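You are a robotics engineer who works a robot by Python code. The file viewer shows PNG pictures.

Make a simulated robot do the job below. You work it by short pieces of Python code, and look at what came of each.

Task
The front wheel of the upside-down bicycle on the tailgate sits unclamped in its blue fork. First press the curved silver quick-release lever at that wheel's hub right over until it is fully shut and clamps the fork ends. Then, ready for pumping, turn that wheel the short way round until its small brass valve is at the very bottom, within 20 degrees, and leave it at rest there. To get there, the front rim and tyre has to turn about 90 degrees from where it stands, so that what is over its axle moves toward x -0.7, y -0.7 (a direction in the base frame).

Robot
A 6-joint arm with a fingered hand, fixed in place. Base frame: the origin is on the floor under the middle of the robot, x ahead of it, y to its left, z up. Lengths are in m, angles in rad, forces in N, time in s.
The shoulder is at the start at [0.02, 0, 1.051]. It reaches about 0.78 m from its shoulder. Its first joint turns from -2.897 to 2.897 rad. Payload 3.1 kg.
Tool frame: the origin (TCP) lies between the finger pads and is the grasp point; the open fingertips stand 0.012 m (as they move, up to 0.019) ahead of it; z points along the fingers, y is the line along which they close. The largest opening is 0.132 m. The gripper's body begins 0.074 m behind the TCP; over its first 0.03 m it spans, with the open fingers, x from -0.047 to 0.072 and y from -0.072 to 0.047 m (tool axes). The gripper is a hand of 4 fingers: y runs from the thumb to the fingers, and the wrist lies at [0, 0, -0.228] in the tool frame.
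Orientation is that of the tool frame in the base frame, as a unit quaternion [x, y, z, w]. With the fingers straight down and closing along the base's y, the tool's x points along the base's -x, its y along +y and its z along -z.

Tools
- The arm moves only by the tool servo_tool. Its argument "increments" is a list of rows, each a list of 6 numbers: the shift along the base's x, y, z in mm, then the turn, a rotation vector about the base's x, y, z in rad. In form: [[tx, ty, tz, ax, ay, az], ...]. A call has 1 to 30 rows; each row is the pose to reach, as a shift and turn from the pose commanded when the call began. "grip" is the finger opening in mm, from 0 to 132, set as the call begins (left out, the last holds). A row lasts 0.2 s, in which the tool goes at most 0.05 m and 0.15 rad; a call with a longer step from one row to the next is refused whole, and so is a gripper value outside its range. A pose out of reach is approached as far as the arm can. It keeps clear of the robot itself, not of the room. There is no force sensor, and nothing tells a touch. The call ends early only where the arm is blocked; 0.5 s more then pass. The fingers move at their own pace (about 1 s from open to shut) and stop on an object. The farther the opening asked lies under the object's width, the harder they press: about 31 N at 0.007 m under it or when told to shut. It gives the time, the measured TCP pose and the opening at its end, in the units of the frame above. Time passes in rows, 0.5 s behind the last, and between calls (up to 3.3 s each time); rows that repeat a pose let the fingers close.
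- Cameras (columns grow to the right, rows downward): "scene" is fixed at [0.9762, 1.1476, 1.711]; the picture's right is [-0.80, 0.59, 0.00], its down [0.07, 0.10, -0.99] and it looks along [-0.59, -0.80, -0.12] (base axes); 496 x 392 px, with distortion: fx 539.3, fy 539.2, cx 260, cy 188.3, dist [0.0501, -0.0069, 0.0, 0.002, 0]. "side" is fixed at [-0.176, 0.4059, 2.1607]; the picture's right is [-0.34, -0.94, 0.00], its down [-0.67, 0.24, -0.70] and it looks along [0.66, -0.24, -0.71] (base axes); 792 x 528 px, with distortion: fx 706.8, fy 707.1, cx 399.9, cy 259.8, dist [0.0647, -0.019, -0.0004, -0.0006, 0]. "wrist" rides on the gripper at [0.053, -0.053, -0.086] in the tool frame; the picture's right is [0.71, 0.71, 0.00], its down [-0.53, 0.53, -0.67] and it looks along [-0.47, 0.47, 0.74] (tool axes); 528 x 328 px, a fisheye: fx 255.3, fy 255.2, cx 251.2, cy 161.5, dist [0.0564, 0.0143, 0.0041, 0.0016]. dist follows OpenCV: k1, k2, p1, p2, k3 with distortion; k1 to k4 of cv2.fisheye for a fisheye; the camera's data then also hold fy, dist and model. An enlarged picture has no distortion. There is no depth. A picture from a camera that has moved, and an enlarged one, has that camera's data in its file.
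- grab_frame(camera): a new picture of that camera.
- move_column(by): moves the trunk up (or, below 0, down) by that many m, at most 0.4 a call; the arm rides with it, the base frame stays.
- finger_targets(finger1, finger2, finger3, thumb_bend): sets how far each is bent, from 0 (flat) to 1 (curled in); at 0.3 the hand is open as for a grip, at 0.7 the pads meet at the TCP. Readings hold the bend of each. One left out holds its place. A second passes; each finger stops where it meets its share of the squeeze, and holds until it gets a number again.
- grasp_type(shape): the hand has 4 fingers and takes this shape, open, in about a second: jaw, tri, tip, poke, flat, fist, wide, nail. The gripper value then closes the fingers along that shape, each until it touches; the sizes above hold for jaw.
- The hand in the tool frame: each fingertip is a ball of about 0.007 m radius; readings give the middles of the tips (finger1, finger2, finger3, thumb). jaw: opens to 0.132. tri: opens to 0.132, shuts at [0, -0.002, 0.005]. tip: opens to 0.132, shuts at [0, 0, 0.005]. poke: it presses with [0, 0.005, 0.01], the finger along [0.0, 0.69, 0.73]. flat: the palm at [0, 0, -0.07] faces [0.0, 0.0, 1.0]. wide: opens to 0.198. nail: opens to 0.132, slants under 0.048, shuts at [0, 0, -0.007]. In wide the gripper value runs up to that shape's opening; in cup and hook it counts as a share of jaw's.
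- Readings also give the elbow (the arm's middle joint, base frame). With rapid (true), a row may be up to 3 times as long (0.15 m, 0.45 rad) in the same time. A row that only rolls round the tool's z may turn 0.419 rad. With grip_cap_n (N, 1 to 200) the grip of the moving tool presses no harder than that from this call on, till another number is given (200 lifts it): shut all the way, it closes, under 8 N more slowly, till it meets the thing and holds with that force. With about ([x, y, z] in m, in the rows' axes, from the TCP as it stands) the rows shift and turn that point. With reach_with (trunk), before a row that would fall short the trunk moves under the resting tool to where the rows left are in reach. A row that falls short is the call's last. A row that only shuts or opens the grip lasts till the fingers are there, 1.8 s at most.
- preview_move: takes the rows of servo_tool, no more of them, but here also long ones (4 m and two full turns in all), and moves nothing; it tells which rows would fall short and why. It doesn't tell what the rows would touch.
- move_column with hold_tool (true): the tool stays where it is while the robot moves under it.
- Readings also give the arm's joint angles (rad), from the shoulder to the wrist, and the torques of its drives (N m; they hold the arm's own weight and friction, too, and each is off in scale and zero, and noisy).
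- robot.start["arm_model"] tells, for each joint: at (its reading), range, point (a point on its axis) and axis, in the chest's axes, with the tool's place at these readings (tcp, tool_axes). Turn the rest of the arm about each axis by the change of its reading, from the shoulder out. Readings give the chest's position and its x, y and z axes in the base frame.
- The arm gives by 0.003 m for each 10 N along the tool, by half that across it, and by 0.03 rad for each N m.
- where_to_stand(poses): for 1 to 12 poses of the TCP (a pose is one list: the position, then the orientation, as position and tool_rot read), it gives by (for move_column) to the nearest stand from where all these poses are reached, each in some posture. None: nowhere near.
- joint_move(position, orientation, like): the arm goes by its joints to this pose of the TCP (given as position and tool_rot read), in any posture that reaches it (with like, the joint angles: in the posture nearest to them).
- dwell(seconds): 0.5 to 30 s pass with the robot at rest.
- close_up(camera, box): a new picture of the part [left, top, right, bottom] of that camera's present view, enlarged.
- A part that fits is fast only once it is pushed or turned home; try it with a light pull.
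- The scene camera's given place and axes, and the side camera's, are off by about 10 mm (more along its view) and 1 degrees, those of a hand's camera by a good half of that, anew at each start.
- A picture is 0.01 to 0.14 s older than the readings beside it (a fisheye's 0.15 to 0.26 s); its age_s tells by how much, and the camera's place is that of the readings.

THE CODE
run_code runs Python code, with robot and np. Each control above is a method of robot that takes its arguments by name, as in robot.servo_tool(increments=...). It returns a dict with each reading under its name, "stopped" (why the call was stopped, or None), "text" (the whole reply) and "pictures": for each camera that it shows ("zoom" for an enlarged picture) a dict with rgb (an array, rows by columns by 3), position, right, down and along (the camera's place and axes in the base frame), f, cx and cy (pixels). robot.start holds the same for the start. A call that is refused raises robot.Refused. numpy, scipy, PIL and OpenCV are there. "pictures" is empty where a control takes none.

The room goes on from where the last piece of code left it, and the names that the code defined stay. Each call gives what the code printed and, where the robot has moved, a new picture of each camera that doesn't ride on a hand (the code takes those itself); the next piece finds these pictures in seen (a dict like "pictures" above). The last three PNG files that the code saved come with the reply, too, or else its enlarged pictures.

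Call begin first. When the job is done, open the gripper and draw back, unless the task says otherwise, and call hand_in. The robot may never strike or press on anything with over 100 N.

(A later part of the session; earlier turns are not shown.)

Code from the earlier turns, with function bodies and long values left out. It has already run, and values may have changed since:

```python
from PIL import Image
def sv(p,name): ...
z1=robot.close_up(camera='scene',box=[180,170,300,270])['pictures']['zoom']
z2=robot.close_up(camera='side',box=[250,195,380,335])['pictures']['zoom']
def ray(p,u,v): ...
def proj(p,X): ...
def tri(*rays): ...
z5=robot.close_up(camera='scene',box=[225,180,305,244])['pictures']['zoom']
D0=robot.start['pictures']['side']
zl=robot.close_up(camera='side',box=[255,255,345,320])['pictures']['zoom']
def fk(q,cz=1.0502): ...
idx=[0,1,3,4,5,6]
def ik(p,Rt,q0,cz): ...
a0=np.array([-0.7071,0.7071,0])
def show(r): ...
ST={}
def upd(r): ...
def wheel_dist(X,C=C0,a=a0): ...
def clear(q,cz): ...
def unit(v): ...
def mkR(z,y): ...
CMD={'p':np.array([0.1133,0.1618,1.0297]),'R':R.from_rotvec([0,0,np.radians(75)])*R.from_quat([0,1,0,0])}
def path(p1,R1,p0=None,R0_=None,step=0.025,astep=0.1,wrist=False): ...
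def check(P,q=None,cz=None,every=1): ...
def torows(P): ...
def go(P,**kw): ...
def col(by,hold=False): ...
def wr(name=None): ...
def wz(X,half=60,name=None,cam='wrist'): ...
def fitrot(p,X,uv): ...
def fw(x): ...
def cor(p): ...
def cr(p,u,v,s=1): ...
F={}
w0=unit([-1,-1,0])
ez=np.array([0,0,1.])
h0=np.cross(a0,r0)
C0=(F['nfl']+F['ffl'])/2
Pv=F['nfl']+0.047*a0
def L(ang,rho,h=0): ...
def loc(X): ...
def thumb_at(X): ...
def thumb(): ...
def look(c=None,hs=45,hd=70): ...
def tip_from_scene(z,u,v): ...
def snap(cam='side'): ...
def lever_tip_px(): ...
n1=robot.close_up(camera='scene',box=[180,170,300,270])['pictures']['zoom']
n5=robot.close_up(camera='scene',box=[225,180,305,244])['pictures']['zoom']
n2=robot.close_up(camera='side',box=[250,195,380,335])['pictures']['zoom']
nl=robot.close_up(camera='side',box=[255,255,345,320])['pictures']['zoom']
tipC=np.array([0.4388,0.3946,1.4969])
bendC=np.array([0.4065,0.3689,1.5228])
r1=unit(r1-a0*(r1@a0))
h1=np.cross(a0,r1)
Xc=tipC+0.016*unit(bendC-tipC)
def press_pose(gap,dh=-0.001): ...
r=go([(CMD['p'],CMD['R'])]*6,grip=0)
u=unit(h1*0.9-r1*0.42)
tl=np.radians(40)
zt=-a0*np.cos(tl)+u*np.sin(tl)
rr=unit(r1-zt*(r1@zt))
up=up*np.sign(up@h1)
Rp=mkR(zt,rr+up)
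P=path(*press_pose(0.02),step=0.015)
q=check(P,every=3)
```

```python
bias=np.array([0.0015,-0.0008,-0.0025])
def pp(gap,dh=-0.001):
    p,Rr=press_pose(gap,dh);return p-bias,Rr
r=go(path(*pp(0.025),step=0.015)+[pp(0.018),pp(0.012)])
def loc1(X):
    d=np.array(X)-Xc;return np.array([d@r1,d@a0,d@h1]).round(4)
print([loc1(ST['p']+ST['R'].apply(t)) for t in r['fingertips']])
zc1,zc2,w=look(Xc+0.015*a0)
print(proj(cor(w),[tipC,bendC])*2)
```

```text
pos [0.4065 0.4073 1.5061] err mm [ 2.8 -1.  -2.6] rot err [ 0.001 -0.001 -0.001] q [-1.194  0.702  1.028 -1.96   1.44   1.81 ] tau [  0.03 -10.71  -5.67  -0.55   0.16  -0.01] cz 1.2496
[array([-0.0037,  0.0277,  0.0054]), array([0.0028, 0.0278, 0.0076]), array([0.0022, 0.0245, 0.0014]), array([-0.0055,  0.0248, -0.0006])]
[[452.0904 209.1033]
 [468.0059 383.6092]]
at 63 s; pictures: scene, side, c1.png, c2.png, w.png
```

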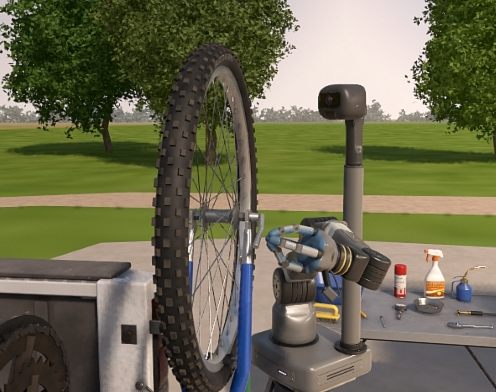

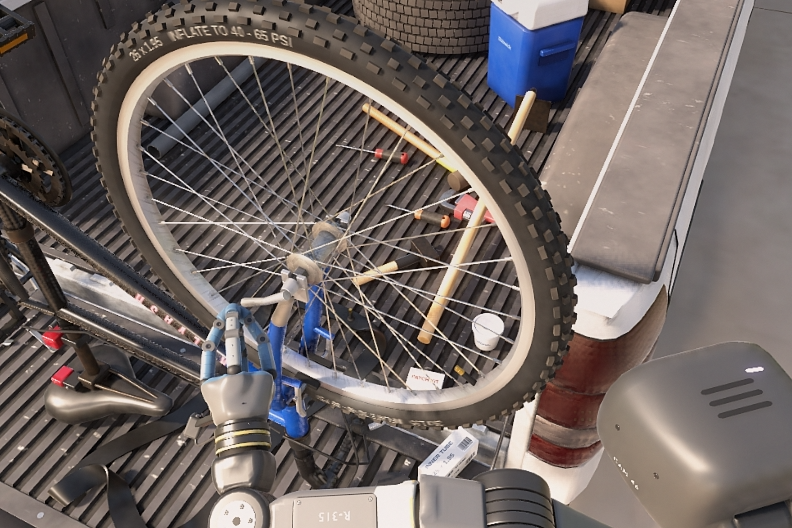

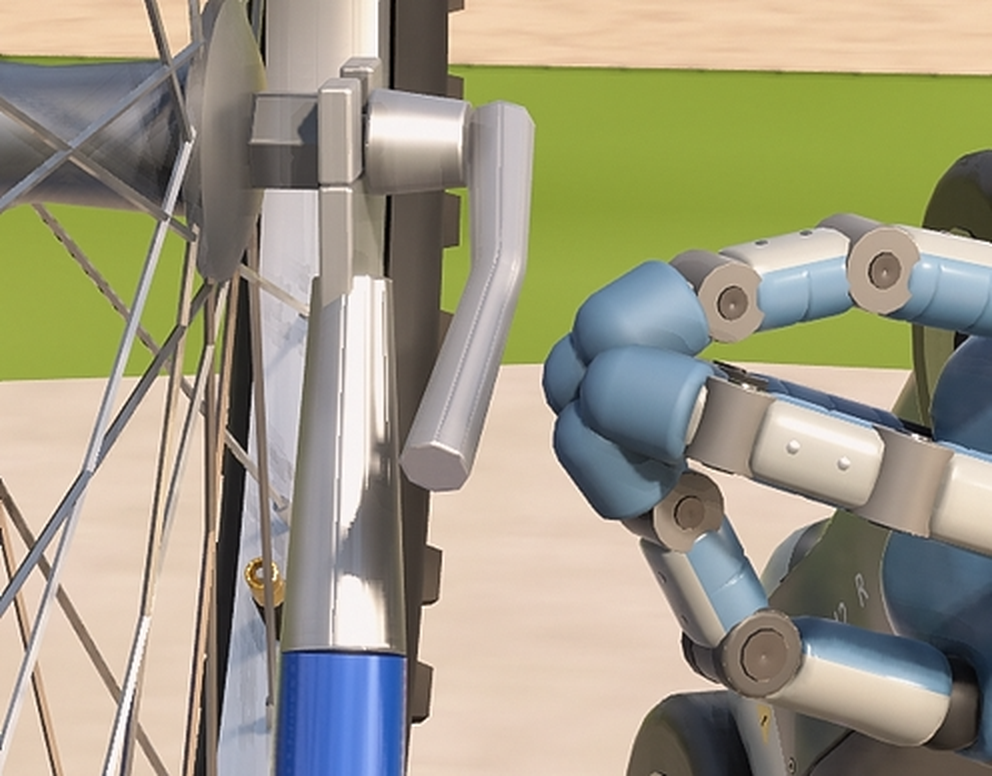

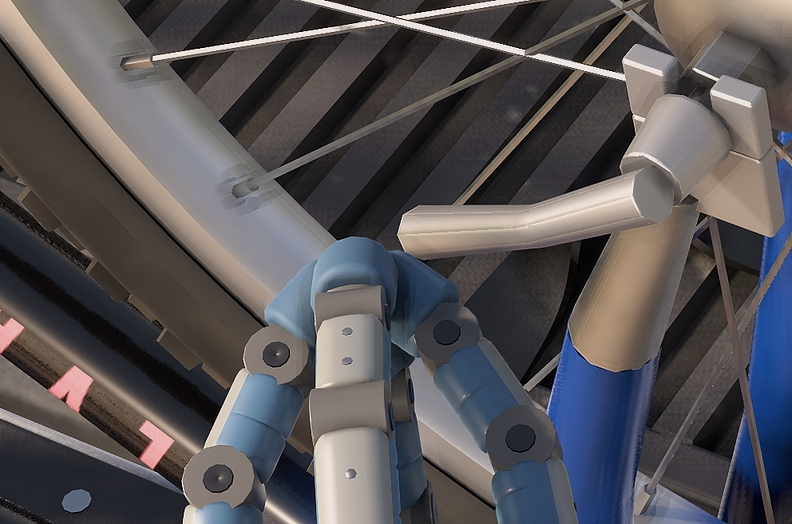

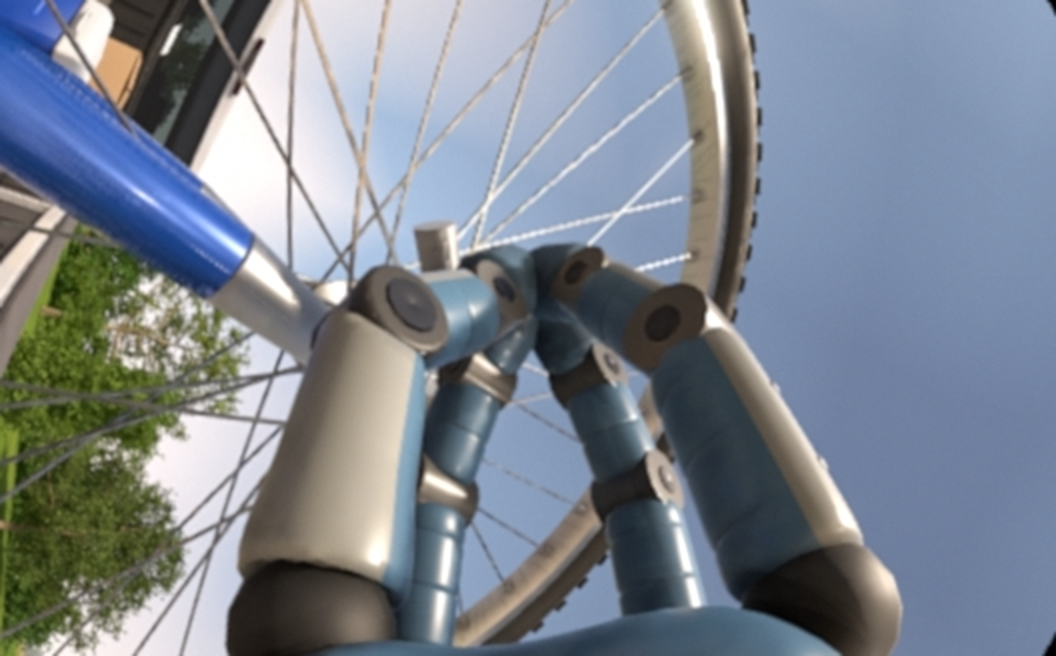

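```python
X,e=tri(cr(zc1,436,466,2),cr(zc2,405,232),cr(w,436,228,2));print(X,e,loc1(X),loc(X))
Xc=Xc+0.003*r1-0.003*h1
def jac_force(dtau,q,cz):
    p,Rt,pts=fk(q,cz);J=[]
    for i in idx:
        q2=q.copy();q2[i]+=1e-5;J.append((fk(q2,cz)[0]-p)/1e-5)
    return np.linalg.lstsq(np.array(J),dtau,rcond=None)[0]
r=go([pp(0.008),pp(0.004)]);tau0=np.array(r['joint torques'])[idx]
Z=[robot.close_up(camera='scene',box=[225,195,295,255])['pictures']['zoom']]
for g in (-0.002,-0.007,-0.012):
    r=go([pp(g+0.002),pp(g)])
    Fv=jac_force(np.array(r['joint torques'])[idx]-tau0,ST['q'],ST['cz'])
    print(g,'F',Fv.round(1),'Fa',round(-Fv@a0,1),[loc1(ST['p']+ST['R'].apply(t)) for t in r['fingertips']])
    Z.append(robot.close_up(camera='scene',box=[225,195,295,255])['pictures']['zoom'])
    if r['stopped'] or np.linalg.norm(Fv)>30: break
Image.fromarray(np.hstack([z['rgb'] for z in Z])).save('seq.png')
zc2=wz(Xc+0.015*a0,70,'c2.png',cam='side');w=wr('w.png')
```

```text
[0.4364 0.3924 1.4963] [0.0013, 0.0032, 0.0029] [-0.0135 -0.0013 -0.0023] {'r': np.float64(-0.0746), 'a': np.float64(0.0008), 'h': np.float64(0.0085), 'ang': np.float64(179.3), 'rho': np.float64(0.0746)}
pos [0.41   0.399  1.5061] err mm [ 3.5 -0.8 -1.7] rot err [-0.    -0.002 -0.001] q [-1.183  0.668  1.089 -1.965  1.44   1.84 ] tau [ -0.12 -10.1   -5.67  -0.51   0.17  -0.03] cz 1.2496
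pos [0.41   0.396  1.5048] err mm [-0.7  0.5 -3. ] rot err [-0.    -0.002 -0.001] q [-1.173  0.656  1.108 -1.969  1.433  1.852] tau [  1.12 -10.97  -5.34  -0.47   0.29   0.06] cz 1.2496
-0.002 F [ 1.2 -1.9  0.4] Fa 2.2 [array([-0.0028,  0.0173,  0.0044]), array([0.0037, 0.0174, 0.0065]), array([0.0032, 0.0141, 0.0003]), array([-0.0045,  0.0143, -0.0017])]
pos [0.4114 0.3952 1.5068] err mm [-2.8  3.2 -1. ] rot err [-0.002 -0.004 -0.   ] q [-1.166  0.644  1.127 -1.972  1.428  1.861] tau [  3.95 -12.33  -6.04  -0.24   1.34   0.02] cz 1.2487
-0.007 F [ 3.6 -6.8  1.5] Fa 7.3 [array([-0.0021,  0.0157,  0.0063]), array([0.0044, 0.0159, 0.0084]), array([0.0038, 0.0133, 0.0026]), array([-0.0038,  0.0128,  0.0003])]
pos [0.4114 0.3948 1.5066] err mm [-6.4  6.3 -1.2] rot err [-0.004 -0.009  0.004] q [-1.159  0.634  1.148 -1.977  1.424  1.873] tau [  7.05 -11.78  -5.21   0.66   2.02   0.02] cz 1.2486
-0.012 F [  6.7 -11.5  -1.1] Fa 12.8 [array([-0.0019,  0.0155,  0.006 ]), array([0.0046, 0.0156, 0.0081]), array([0.0039, 0.0131, 0.0023]), array([-0.0037,  0.0125,  0.    ])]
at 65 s; pictures: scene, side, seq.png, c2.png, w.png
```

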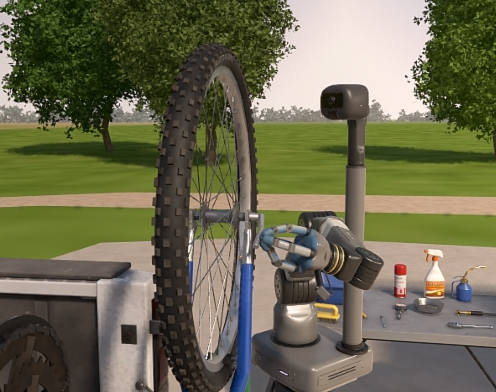

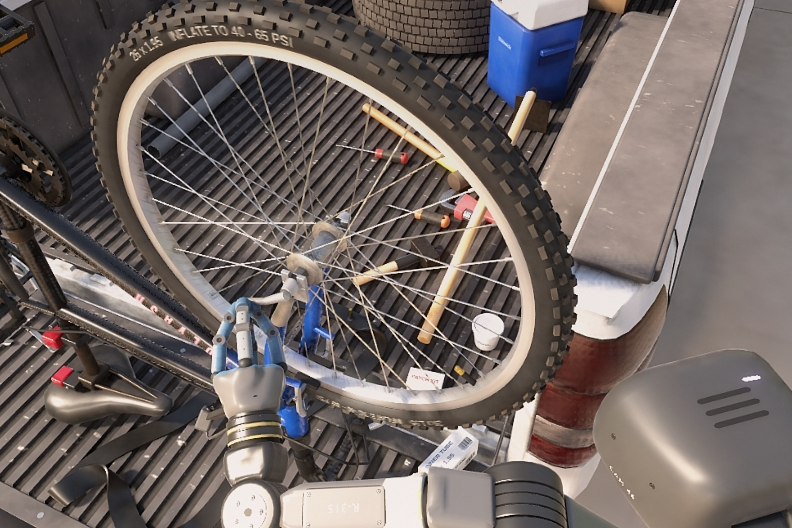

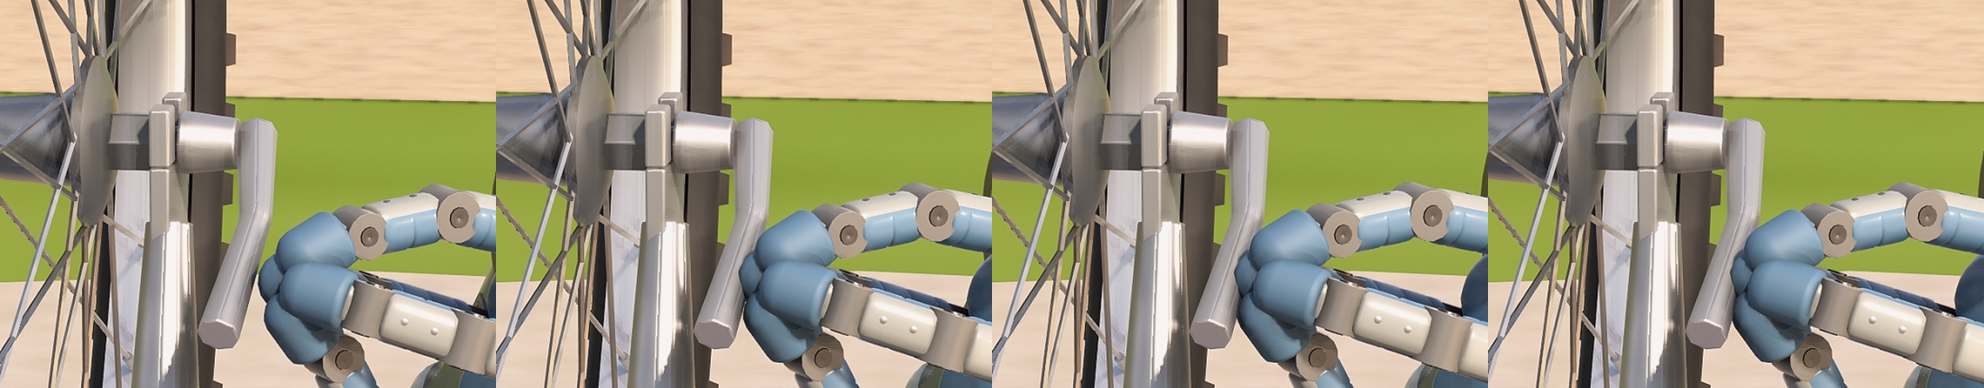

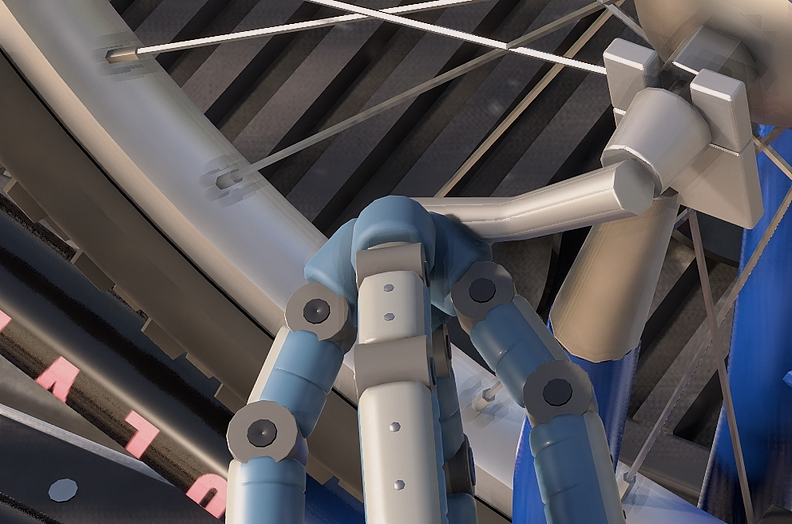

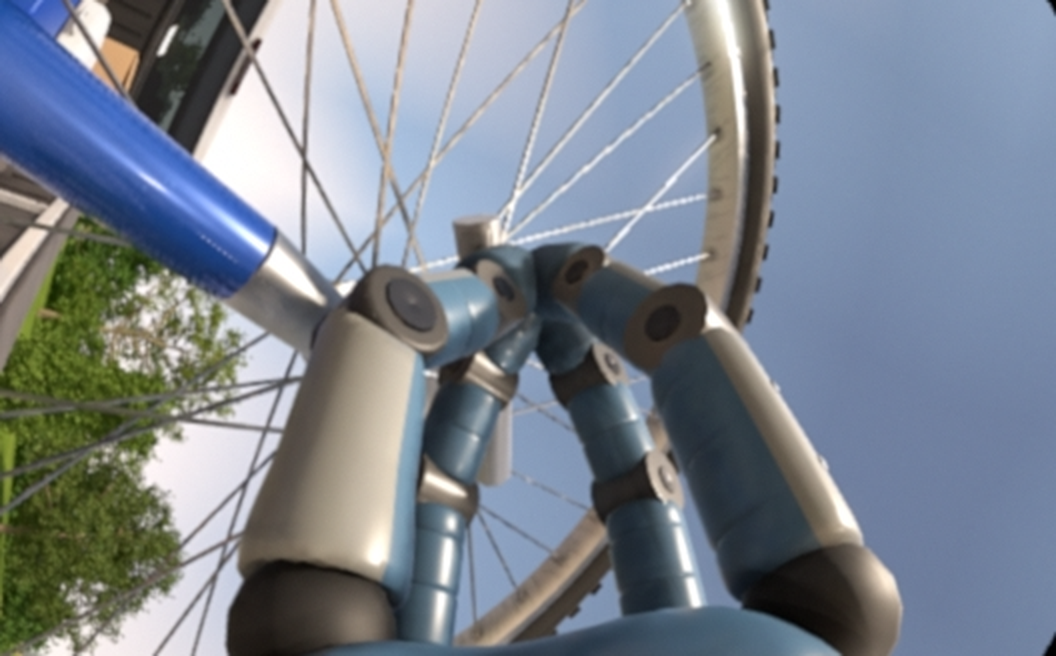

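```python
Z=[]
for g in (-0.017,-0.022,-0.027,-0.032):
    r=go([pp(g+0.002),pp(g)])
    Fv=jac_force(np.array(r['joint torques'])[idx]-tau0,ST['q'],ST['cz'])
    tp=np.array([loc1(ST['p']+ST['R'].apply(t)) for t in r['fingertips']])
    print(g,'F',Fv.round(1),'Fa',round(-Fv@a0,1),tp.mean(0),r['fingertips'])
    Z.append(robot.close_up(camera='scene',box=[225,195,295,255])['pictures']['zoom'])
    if r['stopped'] or np.linalg.norm(Fv)>36 or abs(tp.mean(0)[2]-0.004)>0.005 or tp.mean(0)[1]<0.009: break
Image.fromarray(np.hstack([z['rgb'] for z in Z])).save('seq.png')
zc2=wz(Xc+0.015*a0,70,'c2.png',cam='side')
```

```text
pos [0.4136 0.3939 1.5058] err mm [-7.7  9.  -2. ] rot err [-0.006 -0.009  0.012] q [-1.15   0.621  1.168 -1.983  1.41   1.885] tau [  9.7  -11.8   -5.03   1.42   2.69  -0.02] cz 1.2489
-0.017 F [  9.3 -15.6  -2.3] Fa 17.6 [-0.0003  0.0121  0.0038] [[0.0038, -0.0003, 0.0061], [0.0004, 0.0056, 0.0055], [-0.0032, 0.0005, 0.0042], [0.0002, -0.0063, 0.0044]]
pos [0.4188 0.387  1.5051] err mm [-6.1  5.6 -2.7] rot err [-0.004 -0.005  0.007] q [-1.14   0.611  1.187 -1.984  1.407  1.895] tau [  6.94 -12.07  -6.77   0.47   2.21   0.  ] cz 1.2488
-0.022 F [  7.8 -10.2   1.4] Fa 12.8 [-0.0001  0.0037  0.0024] [[0.0038, -0.0003, 0.0061], [0.0004, 0.0056, 0.0055], [-0.002, -0.0007, 0.0036], [0.0002, -0.0063, 0.0044]]
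at 67 s; pictures: scene, side, seq.png, c2.png
```

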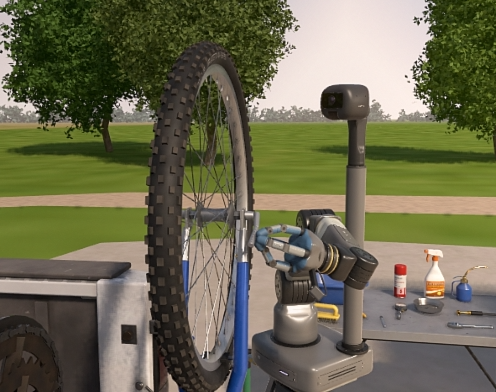

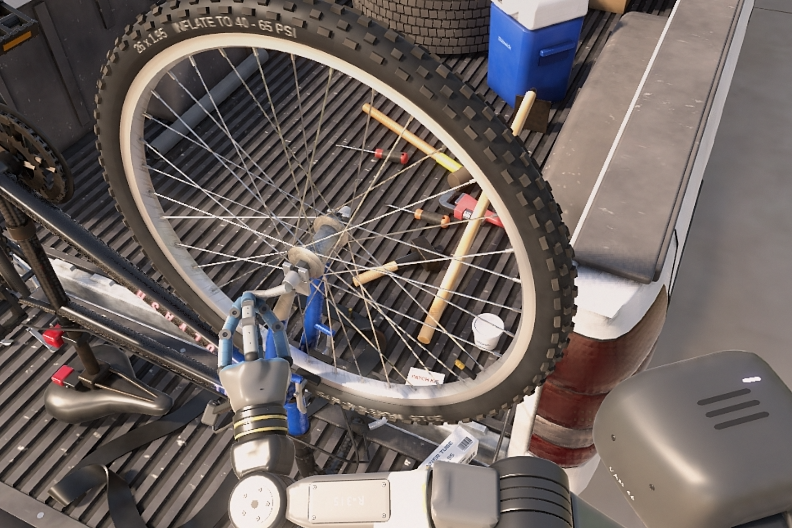

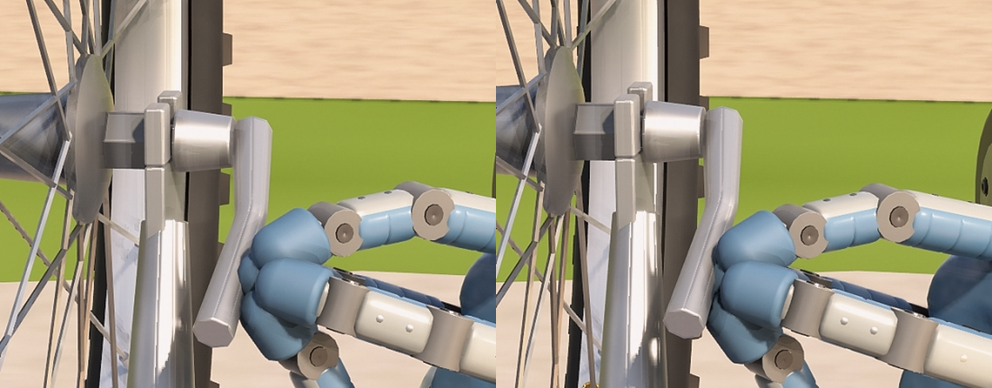

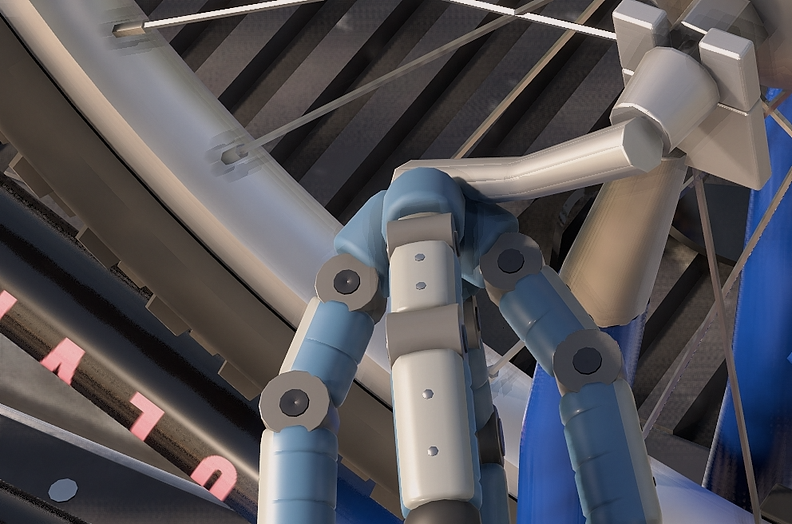

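```python
r=go([pp(g) for g in np.arange(-0.021,0.0041,0.001)])
r=go([pp(g) for g in (0.008,0.014,0.02,0.025)])
robot.dwell(seconds=1.0)
m1=robot.close_up(camera='scene',box=[180,170,300,270])['pictures']['zoom']
m2=robot.close_up(camera='side',box=[250,195,380,335])['pictures']['zoom']
Image.fromarray(np.hstack([n1['rgb'],m1['rgb']])).resize((1488,582),Image.LANCZOS).save('cmp1.png')
Image.fromarray(np.hstack([n2['rgb'],m2['rgb']])).save('cmp2.png')
```

```text
pos [0.4079 0.3986 1.5045] err mm [ 1.4 -1.2 -3.3] rot err [-0.001 -0.001  0.001] q [-1.183  0.665  1.096 -1.963  1.438  1.841] tau [ -0.11 -10.88  -5.14  -0.56   0.24   0.02] cz 1.2492
pos [0.3922 0.4136 1.5049] err mm [ 0.6 -1.  -2.9] rot err [-0.001 -0.001  0.001] q [-1.223  0.705  1.021 -1.951  1.464  1.796] tau [  0.09 -11.32  -5.07  -0.58   0.22   0.04] cz 1.2492
at 75 s; pictures: scene, side, cmp1.png, cmp2.png
```

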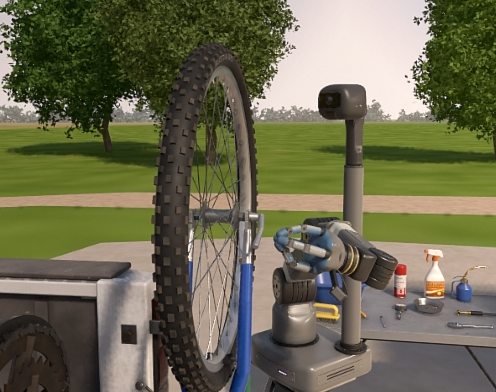

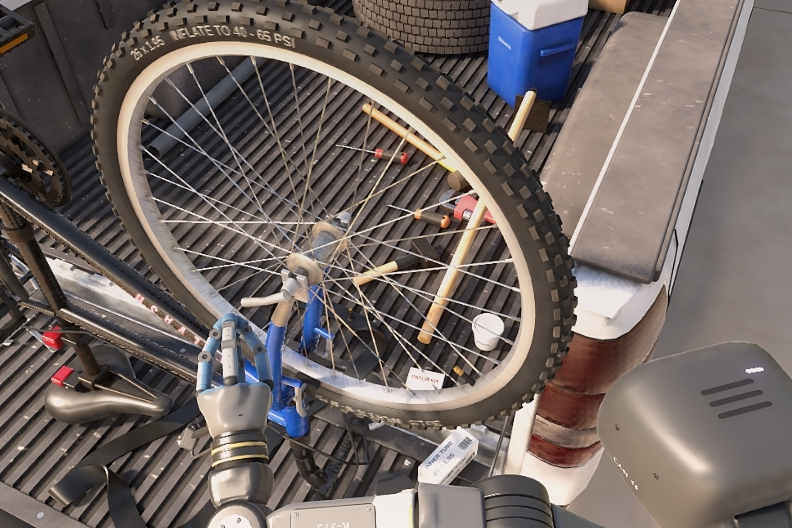

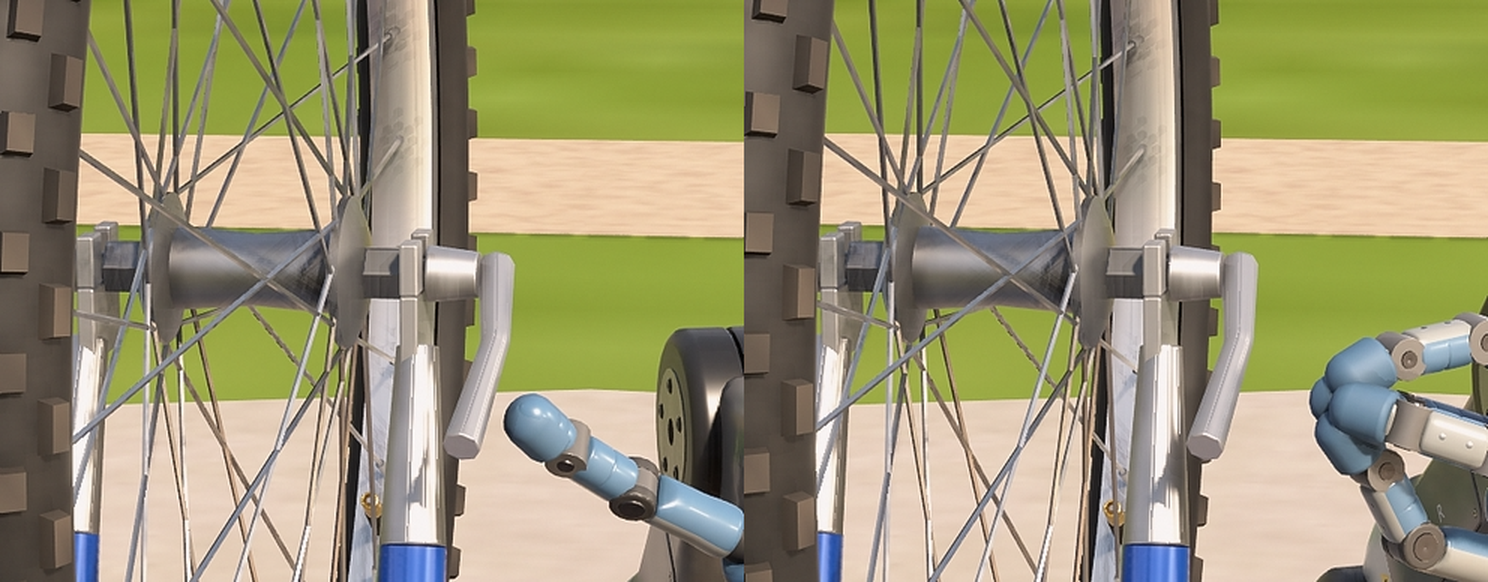

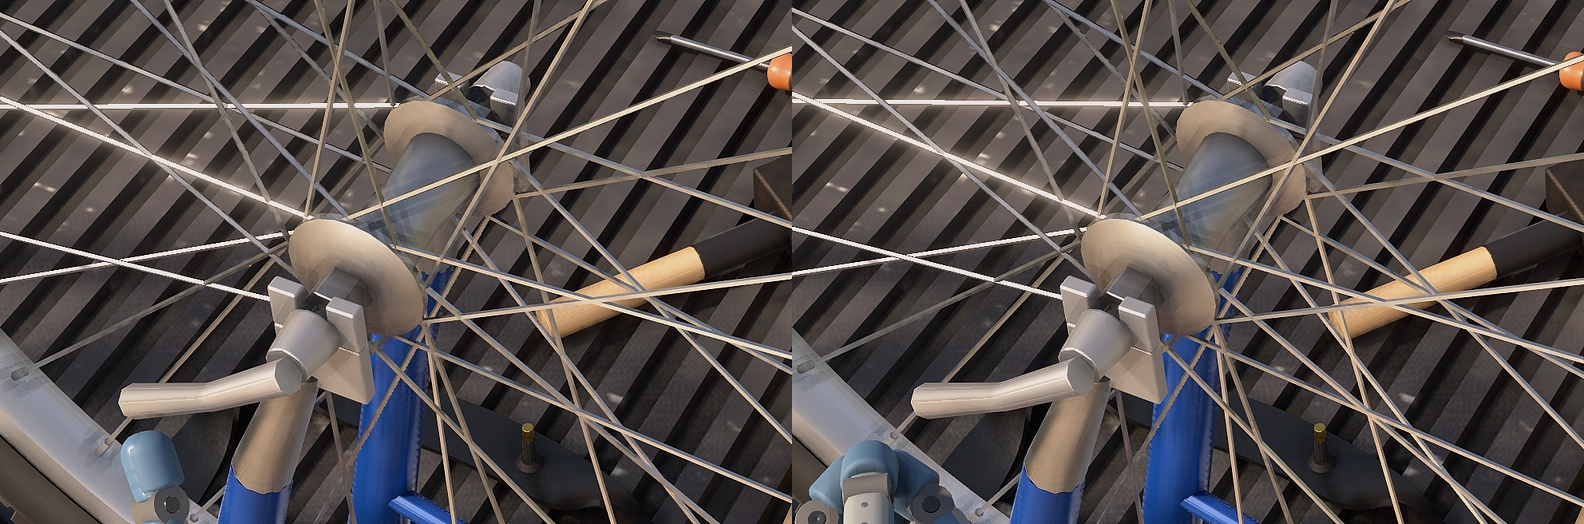

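```python
def WP(psi,rad,a=0.0):
    t=np.radians(psi);return C0+rad*(np.cos(t)*w0+np.sin(t)*ez)+a*a0
def wang(X):
    d=X-C0;return np.degrees(np.arctan2(d[2],d@w0)).round(1),np.hypot(d[2],d@w0).round(4),(d@a0).round(4)
def onplane(p,u,v,s=1,a=0):
    o,d=cr(p,u,v,s);return o+d*((C0+a*a0-o)@a0)/(d@a0)
print('valve start',wang(F['valve']),'now',wang(onplane(D0,457,368)))
def mastclear(q,cz):
    p,Rt,pts=fk(q,cz);m=1
    for A,B,rad in [(pts[1],pts[3],0.05),(pts[3],pts[4],0.045),(pts[4],pts[5],0.045),(pts[5],p-0.05*Rt[:,2],0.048),(p+Rt@[0.053,-0.053,-0.09],p+Rt@[0.06,-0.06,-0.13],0.025)]:
        X=A+np.linspace(0,1,10)[:,None]*(B-A)
        dm=np.sqrt((X[:,0]+0.045)**2+(X[:,1]-0.17)**2+np.maximum(0,X[:,2]-cz-0.5)**2)-0.025
        dh=np.linalg.norm(X-[-0.025,0.145,cz+0.52],axis=1)-0.07
        m=min(m,min(dm.min(),dh.min())-rad)
    return round(float(m),3)
for zt_ in ([0.7,-0.15,0.7],[0.8,-0.1,0.58],[0.55,-0.25,0.8]):
  zt2=unit(zt_);up2=unit(a0-zt2*(a0@zt2));s2=np.cross(up2,zt2);s2*=np.sign(s2@-w0)
  Rt2=mkR(zt2,up2-s2);print('z',zt2,'a comp',zt2@a0)
  for cz in (1.25,1.15):
    q=ST['q']
    for psi in (70,55,40,25,10):
        p=WP(psi,0.303,0.032)-0.005*zt2;q,e=ik(p,Rt2.as_matrix(),q,cz)
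        print(cz,psi,q[idx].round(2),round(e,3),clear(q,cz),mastclear(q,cz))
```

```text
valve start (np.float64(-0.7), np.float64(0.232), np.float64(-0.0015)) now (np.float64(-31.9), np.float64(0.2311), np.float64(0.0))
z [ 0.6991 -0.1498  0.6991] a comp -0.6002851119974453
1.25 70 [-1.02  0.24  0.86 -2.23  1.02  1.48] 0.0 {'upper': 0.08, 'fore': 0.066, 'wrist': 0.003, 'fing': -0.023, 'cam': 0.03} 0.07
1.25 55 [-1.09 -0.11  1.44 -2.32  1.21  1.63] 0.0 {'upper': 0.142, 'fore': 0.078, 'wrist': 0.003, 'fing': -0.023, 'cam': 0.03} 0.066
1.25 40 [-1.17 -0.36  1.87 -2.35  1.39  1.7 ] 0.0 {'upper': 0.186, 'fore': 0.09, 'wrist': 0.003, 'fing': -0.023, 'cam': 0.03} 0.056
1.25 25 [-1.27 -0.52  2.22 -2.35  1.6   1.77] 0.0 {'upper': 0.202, 'fore': 0.105, 'wrist': 0.005, 'fing': -0.023, 'cam': 0.03} 0.041
1.25 10 [-1.35 -0.56  2.53 -2.31  1.84  1.91] 0.0 {'upper': 0.203, 'fore': 0.121, 'wrist': 0.009, 'fing': -0.021, 'cam': 0.03} 0.028
1.15 70 [-0.96  0.44  0.25 -1.94  0.65  1.06] 0.045 {'upper': 0.07, 'fore': 0.054, 'wrist': -0.009, 'fing': -0.029, 'cam': 0.017} 0.076
1.15 55 [-1.1   0.48  0.03 -1.83  0.82  0.77] 0.006 {'upper': 0.088, 'fore': 0.08, 'wrist': 0.005, 'fing': -0.022, 'cam': 0.032} 0.06
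1.15 40 [-1.3   0.45  0.03 -1.95  1.09  0.69] 0.059 {'upper': 0.117, 'fore': 0.112, 'wrist': 0.024, 'fing': -0.007, 'cam': 0.055} 0.03
1.15 25 [-1.47  0.46  0.03 -2.08  1.37  0.65] 0.11 {'upper': 0.144, 'fore': 0.14, 'wrist': 0.048, 'fing': 0.009, 'cam': 0.08} 0.007
1.15 10 [-1.55  0.52  0.03 -2.16  1.62  0.68] 0.16 {'upper': 0.16, 'fore': 0.16, 'wrist': 0.068, 'fing': 0.024, 'cam': 0.104} -0.007
z [ 0.8055 -0.1007  0.584 ] a comp -0.6407620982906522
1.25 70 [-1.07  0.23  0.76 -1.98  0.97  1.1 ] 0.0 {'upper': 0.086, 'fore': 0.075, 'wrist': 0.006, 'fing': -0.022, 'cam': 0.034} 0.065
1.25 55 [-1.16 -0.14  1.37 -2.12  1.14  1.3 ] 0.0 {'upper': 0.149, 'fore': 0.091, 'wrist': 0.006, 'fing': -0.022, 'cam': 0.034} 0.058
1.25 40 [-1.27 -0.4   1.8  -2.17  1.33  1.39] 0.0 {'upper': 0.189, 'fore': 0.106, 'wrist': 0.009, 'fing': -0.022, 'cam': 0.034} 0.042
1.25 25 [-1.41 -0.58  2.16 -2.19  1.54  1.46] 0.0 {'upper': 0.203, 'fore': 0.121, 'wrist': 0.011, 'fing': -0.019, 'cam': 0.034} 0.019
1.25 10 [-1.52 -0.66  2.48 -2.17  1.77  1.59] 0.0 {'upper': 0.204, 'fore': 0.136, 'wrist': 0.015, 'fing': -0.019, 'cam': 0.034} 0.01
1.15 70 [-0.99  0.39  0.25 -1.69  0.67  0.71] 0.053 {'upper': 0.077, 'fore': 0.06, 'wrist': -0.007, 'fing': -0.029, 'cam': 0.017} 0.073
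1.15 55 [-1.15  0.32  0.25 -1.72  0.89  0.57] 0.003 {'upper': 0.1, 'fore': 0.087, 'wrist': 0.006, 'fing': -0.022, 'cam': 0.033} 0.037
1.15 40 [-1.37  0.38  0.03 -1.78  1.14  0.36] 0.045 {'upper': 0.126, 'fore': 0.119, 'wrist': 0.025, 'fing': -0.009, 'cam': 0.054} -0.011
1.15 25 [-1.58  0.37  0.03 -1.95  1.41  0.33] 0.096 {'upper': 0.153, 'fore': 0.147, 'wrist': 0.045, 'fing': 0.006, 'cam': 0.079} -0.041
1.15 10 [-1.68  0.41  0.03 -2.05  1.66  0.35] 0.145 {'upper': 0.169, 'fore': 0.165, 'wrist': 0.063, 'fing': 0.02, 'cam': 0.105} -0.033
z [ 0.5486 -0.2494  0.798 ] a comp -0.5642710812493658
1.25 70 [-0.97  0.38  0.76 -2.43  1.13  1.77] 0.0 {'upper': 0.062, 'fore': 0.057, 'wrist': -0.0, 'fing': -0.024, 'cam': 0.026} 0.074
1.25 55 [-1.02  0.    1.42 -2.49  1.37  1.92] 0.0 {'upper': 0.119, 'fore': 0.065, 'wrist': -0.0, 'fing': -0.024, 'cam': 0.026} 0.074
1.25 40 [-1.08 -0.24  1.85 -2.5   1.57  2.  ] 0.0 {'upper': 0.168, 'fore': 0.074, 'wrist': -0.0, 'fing': -0.024, 'cam': 0.026} 0.068
1.25 25 [-1.14 -0.38  2.22 -2.48  1.78  2.08] 0.0 {'upper': 0.19, 'fore': 0.085, 'wrist': -0.0, 'fing': -0.024, 'cam': 0.026} 0.061
1.25 10 [-1.18 -0.39  2.51 -2.41  2.01  2.24] 0.002 {'upper': 0.191, 'fore': 0.099, 'wrist': 0.001, 'fing': -0.023, 'cam': 0.026} 0.055
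1.15 70 [-0.92  0.5   0.25 -2.25  0.7   1.48] 0.047 {'upper': 0.061, 'fore': 0.047, 'wrist': -0.011, 'fing': -0.03, 'cam': 0.017} 0.08
1.15 55 [-1.03  0.57  0.03 -2.15  0.82  1.25] 0.006 {'upper': 0.076, 'fore': 0.069, 'wrist': 0.002, 'fing': -0.023, 'cam': 0.028} 0.068
1.15 40 [-1.17  0.56  0.03 -2.22  1.08  1.18] 0.062 {'upper': 0.1, 'fore': 0.097, 'wrist': 0.021, 'fing': -0.011, 'cam': 0.046} 0.051
1.15 25 [-1.29  0.59  0.03 -2.3   1.36  1.15] 0.114 {'upper': 0.122, 'fore': 0.122, 'wrist': 0.043, 'fing': 0.005, 'cam': 0.065} 0.034
1.15 10 [-1.33  0.67  0.03 -2.36  1.62  1.2 ] 0.162 {'upper': 0.135, 'fore': 0.14, 'wrist': 0.062, 'fing': 0.021, 'cam': 0.08} 0.028
at 75 s; pictures: none, as the robot has not moved
```

```python
zt2=unit([0.72,-0.2,0.66]);up2=unit(a0-zt2*(a0@zt2));s2=np.cross(up2,zt2);s2*=np.sign(s2@-w0)
Rt2=mkR(zt2,up2-s2)
tipsT=np.array(ST['r']['fingertips']);offs=Rt2.apply(tipsT);k=np.argsort(offs@a0)[:2];off=offs[k].mean(0);print(offs@a0,off)
def tp_(psi,gap,rad=0.303): return (WP(psi,rad,0.025+0.007+gap)-off-bias,Rt2)
Pa=path(CMD['p']+0.02*a0+0.02*w0+[0,0,0.03],CMD['R'])
Pb=path(*tp_(58,0.07),*Pa[-1]);Pc=path(*tp_(64,0.025),*Pb[-1],step=0.012)
q=ST['q']
for p,Rk in (Pa+Pb+Pc)[::2]:
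    q,e=ik(p,Rk.as_matrix(),q,ST['cz']);print(p.round(3),q[idx].round(2),round(e,3),clear(q,ST['cz']),mastclear(q,ST['cz']))
print(robot.preview_move(increments=torows(Pa+Pb+Pc+[tp_(a,0) for a in (64,50,35,20)]))['text'])
```

```text
[-0.0021 -0.0004 -0.005  -0.0061] [ 0.005  -0.0029  0.0008]
[0.377 0.415 1.523] [-1.26  0.7   0.97 -1.94  1.47  1.73] 0.0 {'upper': 0.108, 'fore': 0.15, 'wrist': 0.117, 'fing': 0.083, 'cam': 0.163} 0.04
[0.355 0.402 1.558] [-1.29  0.62  1.01 -1.96  1.49  1.68] 0.0 {'upper': 0.11, 'fore': 0.151, 'wrist': 0.124, 'fing': 0.09, 'cam': 0.168} 0.034
[0.338 0.378 1.598] [-1.3   0.51  1.09 -2.01  1.51  1.66] 0.0 {'upper': 0.107, 'fore': 0.141, 'wrist': 0.117, 'fing': 0.084, 'cam': 0.159} 0.033
[0.322 0.353 1.637] [-1.31  0.41  1.14 -2.07  1.51  1.61] 0.0 {'upper': 0.106, 'fore': 0.132, 'wrist': 0.11, 'fing': 0.078, 'cam': 0.149} 0.032
[0.305 0.329 1.677] [-1.32  0.32  1.17 -2.12  1.49  1.56] 0.0 {'upper': 0.106, 'fore': 0.124, 'wrist': 0.103, 'fing': 0.071, 'cam': 0.139} 0.035
[0.289 0.304 1.717] [-1.32  0.24  1.16 -2.17  1.47  1.49] 0.0 {'upper': 0.109, 'fore': 0.118, 'wrist': 0.096, 'fing': 0.065, 'cam': 0.129} 0.034
[0.272 0.28  1.757] [-1.33  0.18  1.13 -2.22  1.42  1.42] 0.0 {'upper': 0.112, 'fore': 0.115, 'wrist': 0.089, 'fing': 0.059, 'cam': 0.119} 0.033
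[0.256 0.255 1.797] [-1.34  0.13  1.07 -2.27  1.36  1.35] 0.0 {'upper': 0.116, 'fore': 0.114, 'wrist': 0.081, 'fing': 0.053, 'cam': 0.109} 0.032
[0.276 0.251 1.803] [-1.27  0.15  1.02 -2.25  1.29  1.36] 0.0 {'upper': 0.109, 'fore': 0.105, 'wrist': 0.063, 'fing': 0.035, 'cam': 0.091} 0.042
[0.297 0.246 1.809] [-1.2   0.18  0.96 -2.22  1.22  1.37] 0.0 {'upper': 0.102, 'fore': 0.095, 'wrist': 0.045, 'fing': 0.017, 'cam': 0.073} 0.052
every row is in reach
fingertips at the last pose, as now bent (base frame): [[0.224, 0.12, 1.645], [0.219, 0.117, 1.65], [0.222, 0.113, 1.644], [0.226, 0.116, 1.639]]
at 75 s; pictures: scene, side
```

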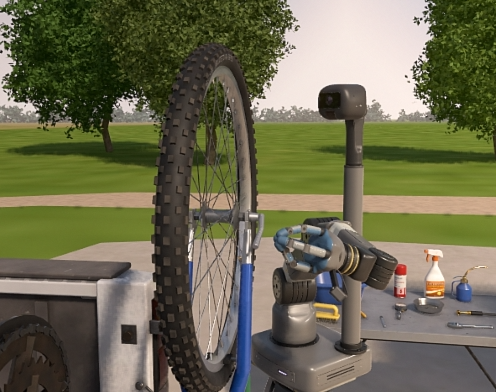

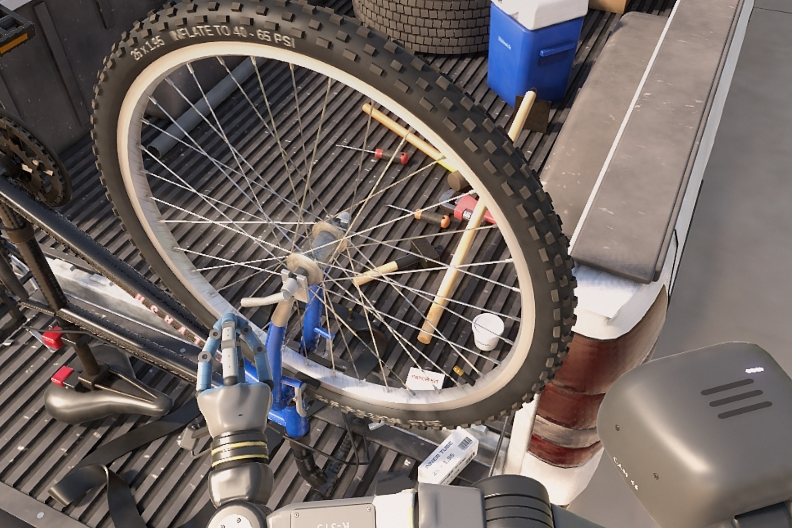

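```python
Pa=path(CMD['p']+0.008*a0+0.02*w0+[0,0,0.035],CMD['R'])
Pb=path(*tp_(62,0.05),*Pa[-1]);Pc=path(*tp_(64,0.025),*Pb[-1],step=0.01)
r=go(Pa+Pb+Pc)
def tipsW(): return ST['p']+ST['R'].apply(np.array(ST['r']['fingertips']))
print([wang(t) for t in tipsW()])
zc1,zc2,w=look(WP(64,0.30,0.035),45,90)
```

```text
pos [0.3086 0.2426 1.8101] err mm [ 1.6 -0.6 -2. ] rot err [ 0.001  0.002 -0.002] q [-1.164  0.183  0.939 -2.208  1.183  1.381] tau [-0.22 -6.33 -4.04 -0.4  -0.07  0.  ] cz 1.2486
[(np.float64(65.0), np.float64(0.3045), np.float64(0.0605)), (np.float64(64.4), np.float64(0.3103), np.float64(0.0622)), (np.float64(63.8), np.float64(0.307), np.float64(0.0575)), (np.float64(64.3), np.float64(0.2998), np.float64(0.0564))]
at 79 s; pictures: scene, side, c1.png, c2.png, w.png
```

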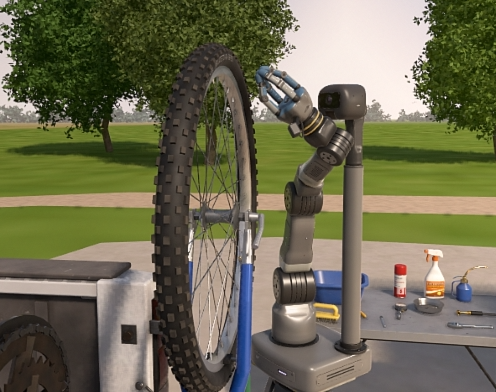

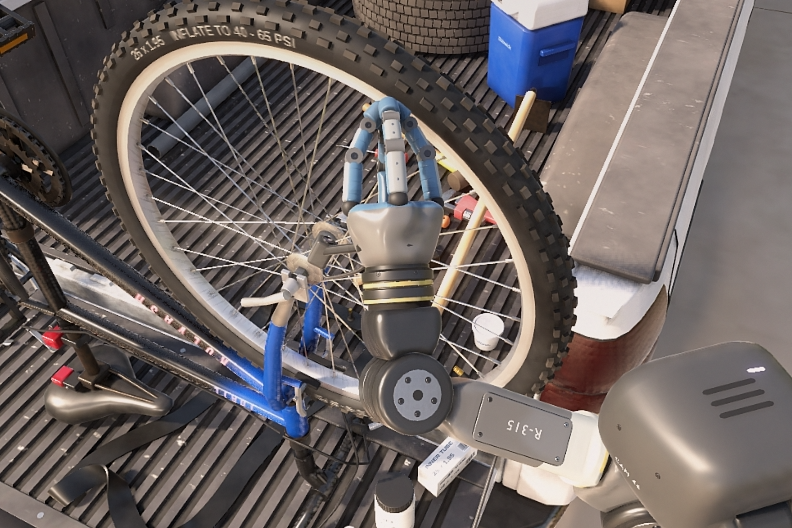

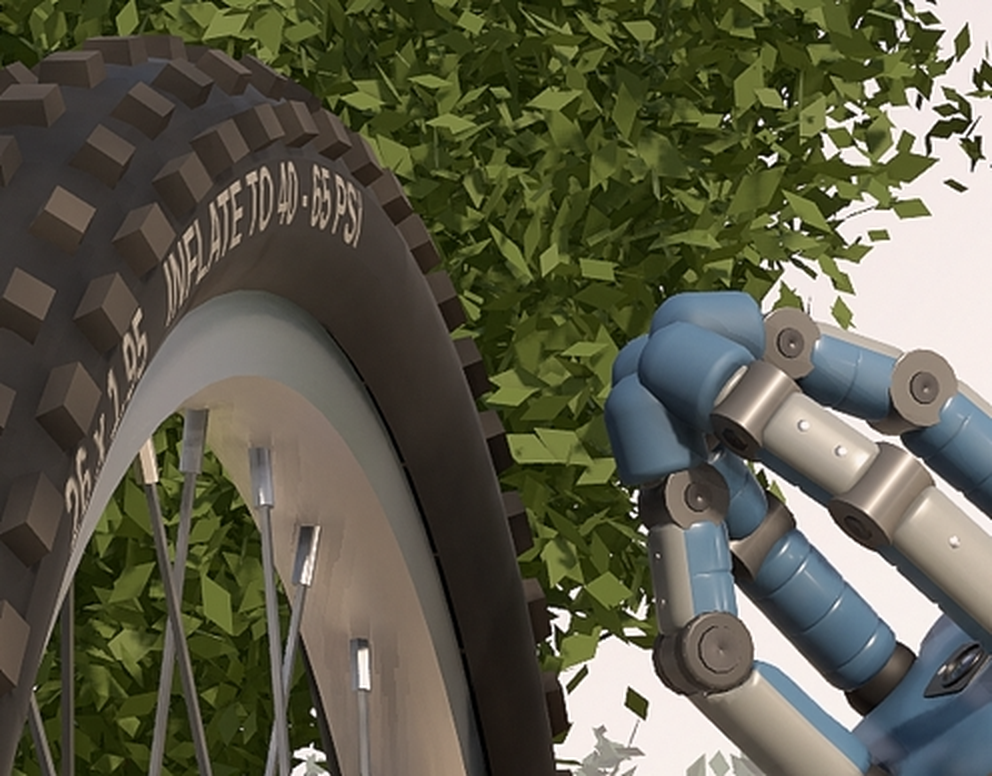

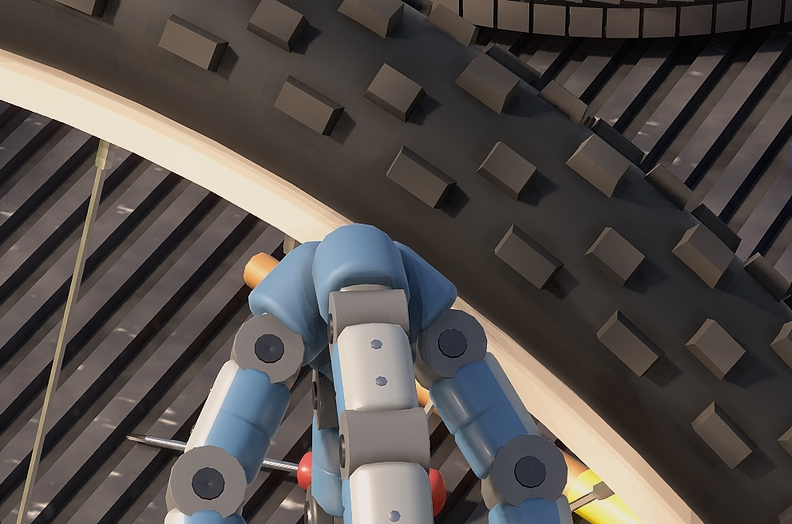

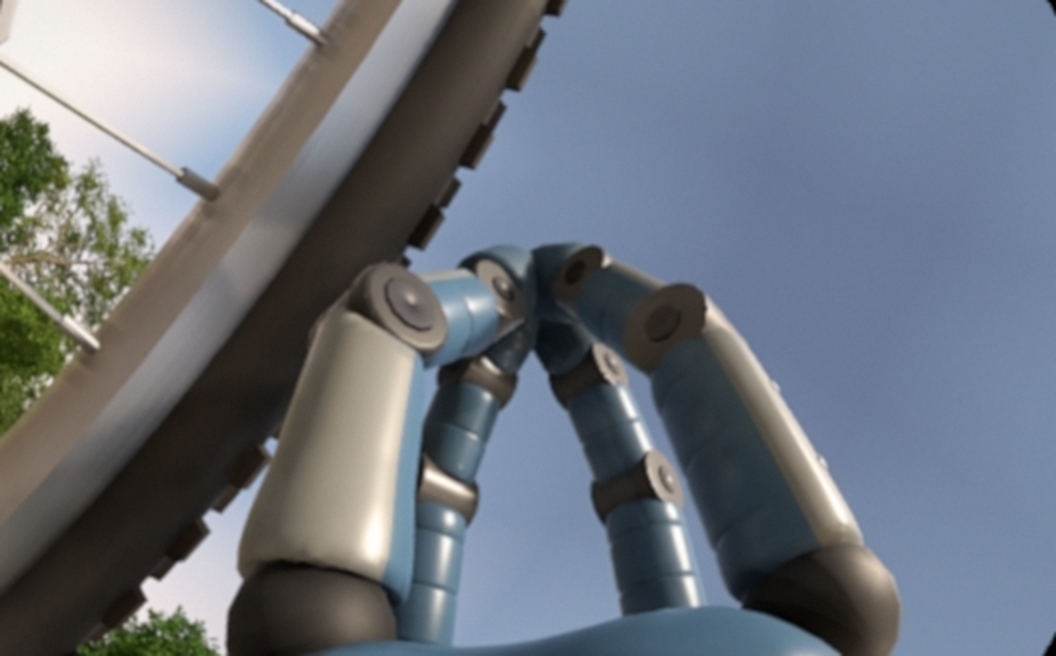

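```python
print(proj(cor(zc1),[WP(p,0.307,0.025) for p in (85,75,64,55)])*2)
print(proj(cor(zc1),tipsW())*2)
r=go([tp_(64,g,0.307) for g in (0.018,0.012,0.008)]);tau0=np.array(r['joint torques'])[idx]
Z=[]
for g in (0.005,0.002,-0.001,-0.004):
    r=go([tp_(64,g,0.307)])
    Fv=jac_force(np.array(r['joint torques'])[idx]-tau0,ST['q'],ST['cz'])
    print(g,'Fa',round(-Fv@a0,1),min(wang(t)[2] for t in tipsW()))
    Z.append(robot.close_up(camera='scene',box=[215,50,285,110])['pictures']['zoom'])
    if -Fv@a0>2.5: break
Image.fromarray(np.hstack([z['rgb'] for z in Z])).save('seq.png')
w=wr('w.png')
```

```text
[[377.1612 123.9245]
 [437.2626 216.3456]
 [494.2454 362.9333]
 [533.6206 510.4981]]
[[676.6506 356.41  ]
 [690.2659 338.0349]
 [666.767  363.2014]
 [656.3357 389.3662]]
pos [0.3195 0.2305 1.8141] err mm [ 1.8  0.5 -1.6] rot err [-0.002  0.003 -0.002] q [-1.117  0.159  0.956 -2.196  1.143  1.401] tau [ 0.31 -6.23 -4.22 -0.46 -0.05  0.05] cz 1.2486
pos [0.3205 0.2273 1.8138] err mm [ 0.6 -0.6 -1.9] rot err [ 0.001  0.002 -0.002] q [-1.108  0.152  0.965 -2.196  1.14   1.408] tau [-0.11 -5.63 -4.57 -0.36 -0.11  0.  ] cz 1.2486
0.005 Fa -0.7 0.0372
pos [0.3236 0.2255 1.8141] err mm [ 1.6 -0.2 -1.6] rot err [ 0.001  0.002 -0.002] q [-1.098  0.15   0.969 -2.194  1.133  1.415] tau [ 0.33 -5.83 -4.42 -0.36 -0.2   0.03] cz 1.2486
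0.002 Fa 0.4 0.0338
pos [0.3243 0.2232 1.815 ] err mm [ 0.2 -0.4 -0.7] rot err [-0.001  0.003  0.   ] q [-1.089  0.143  0.977 -2.192  1.127  1.422] tau [-0.14 -5.26 -4.58 -0.4  -0.06 -0.03] cz 1.2486
-0.001 Fa -0.7 0.0316
pos [0.3283 0.2212 1.8142] err mm [ 2.1 -0.3 -1.5] rot err [-0.002  0.003 -0.002] q [-1.079  0.14   0.981 -2.19   1.119  1.429] tau [ 0.11 -6.14 -4.17 -0.37  0.02  0.01] cz 1.2486
-0.004 Fa -0.6 0.0274
at 82 s; pictures: scene, side, seq.png, w.png
```

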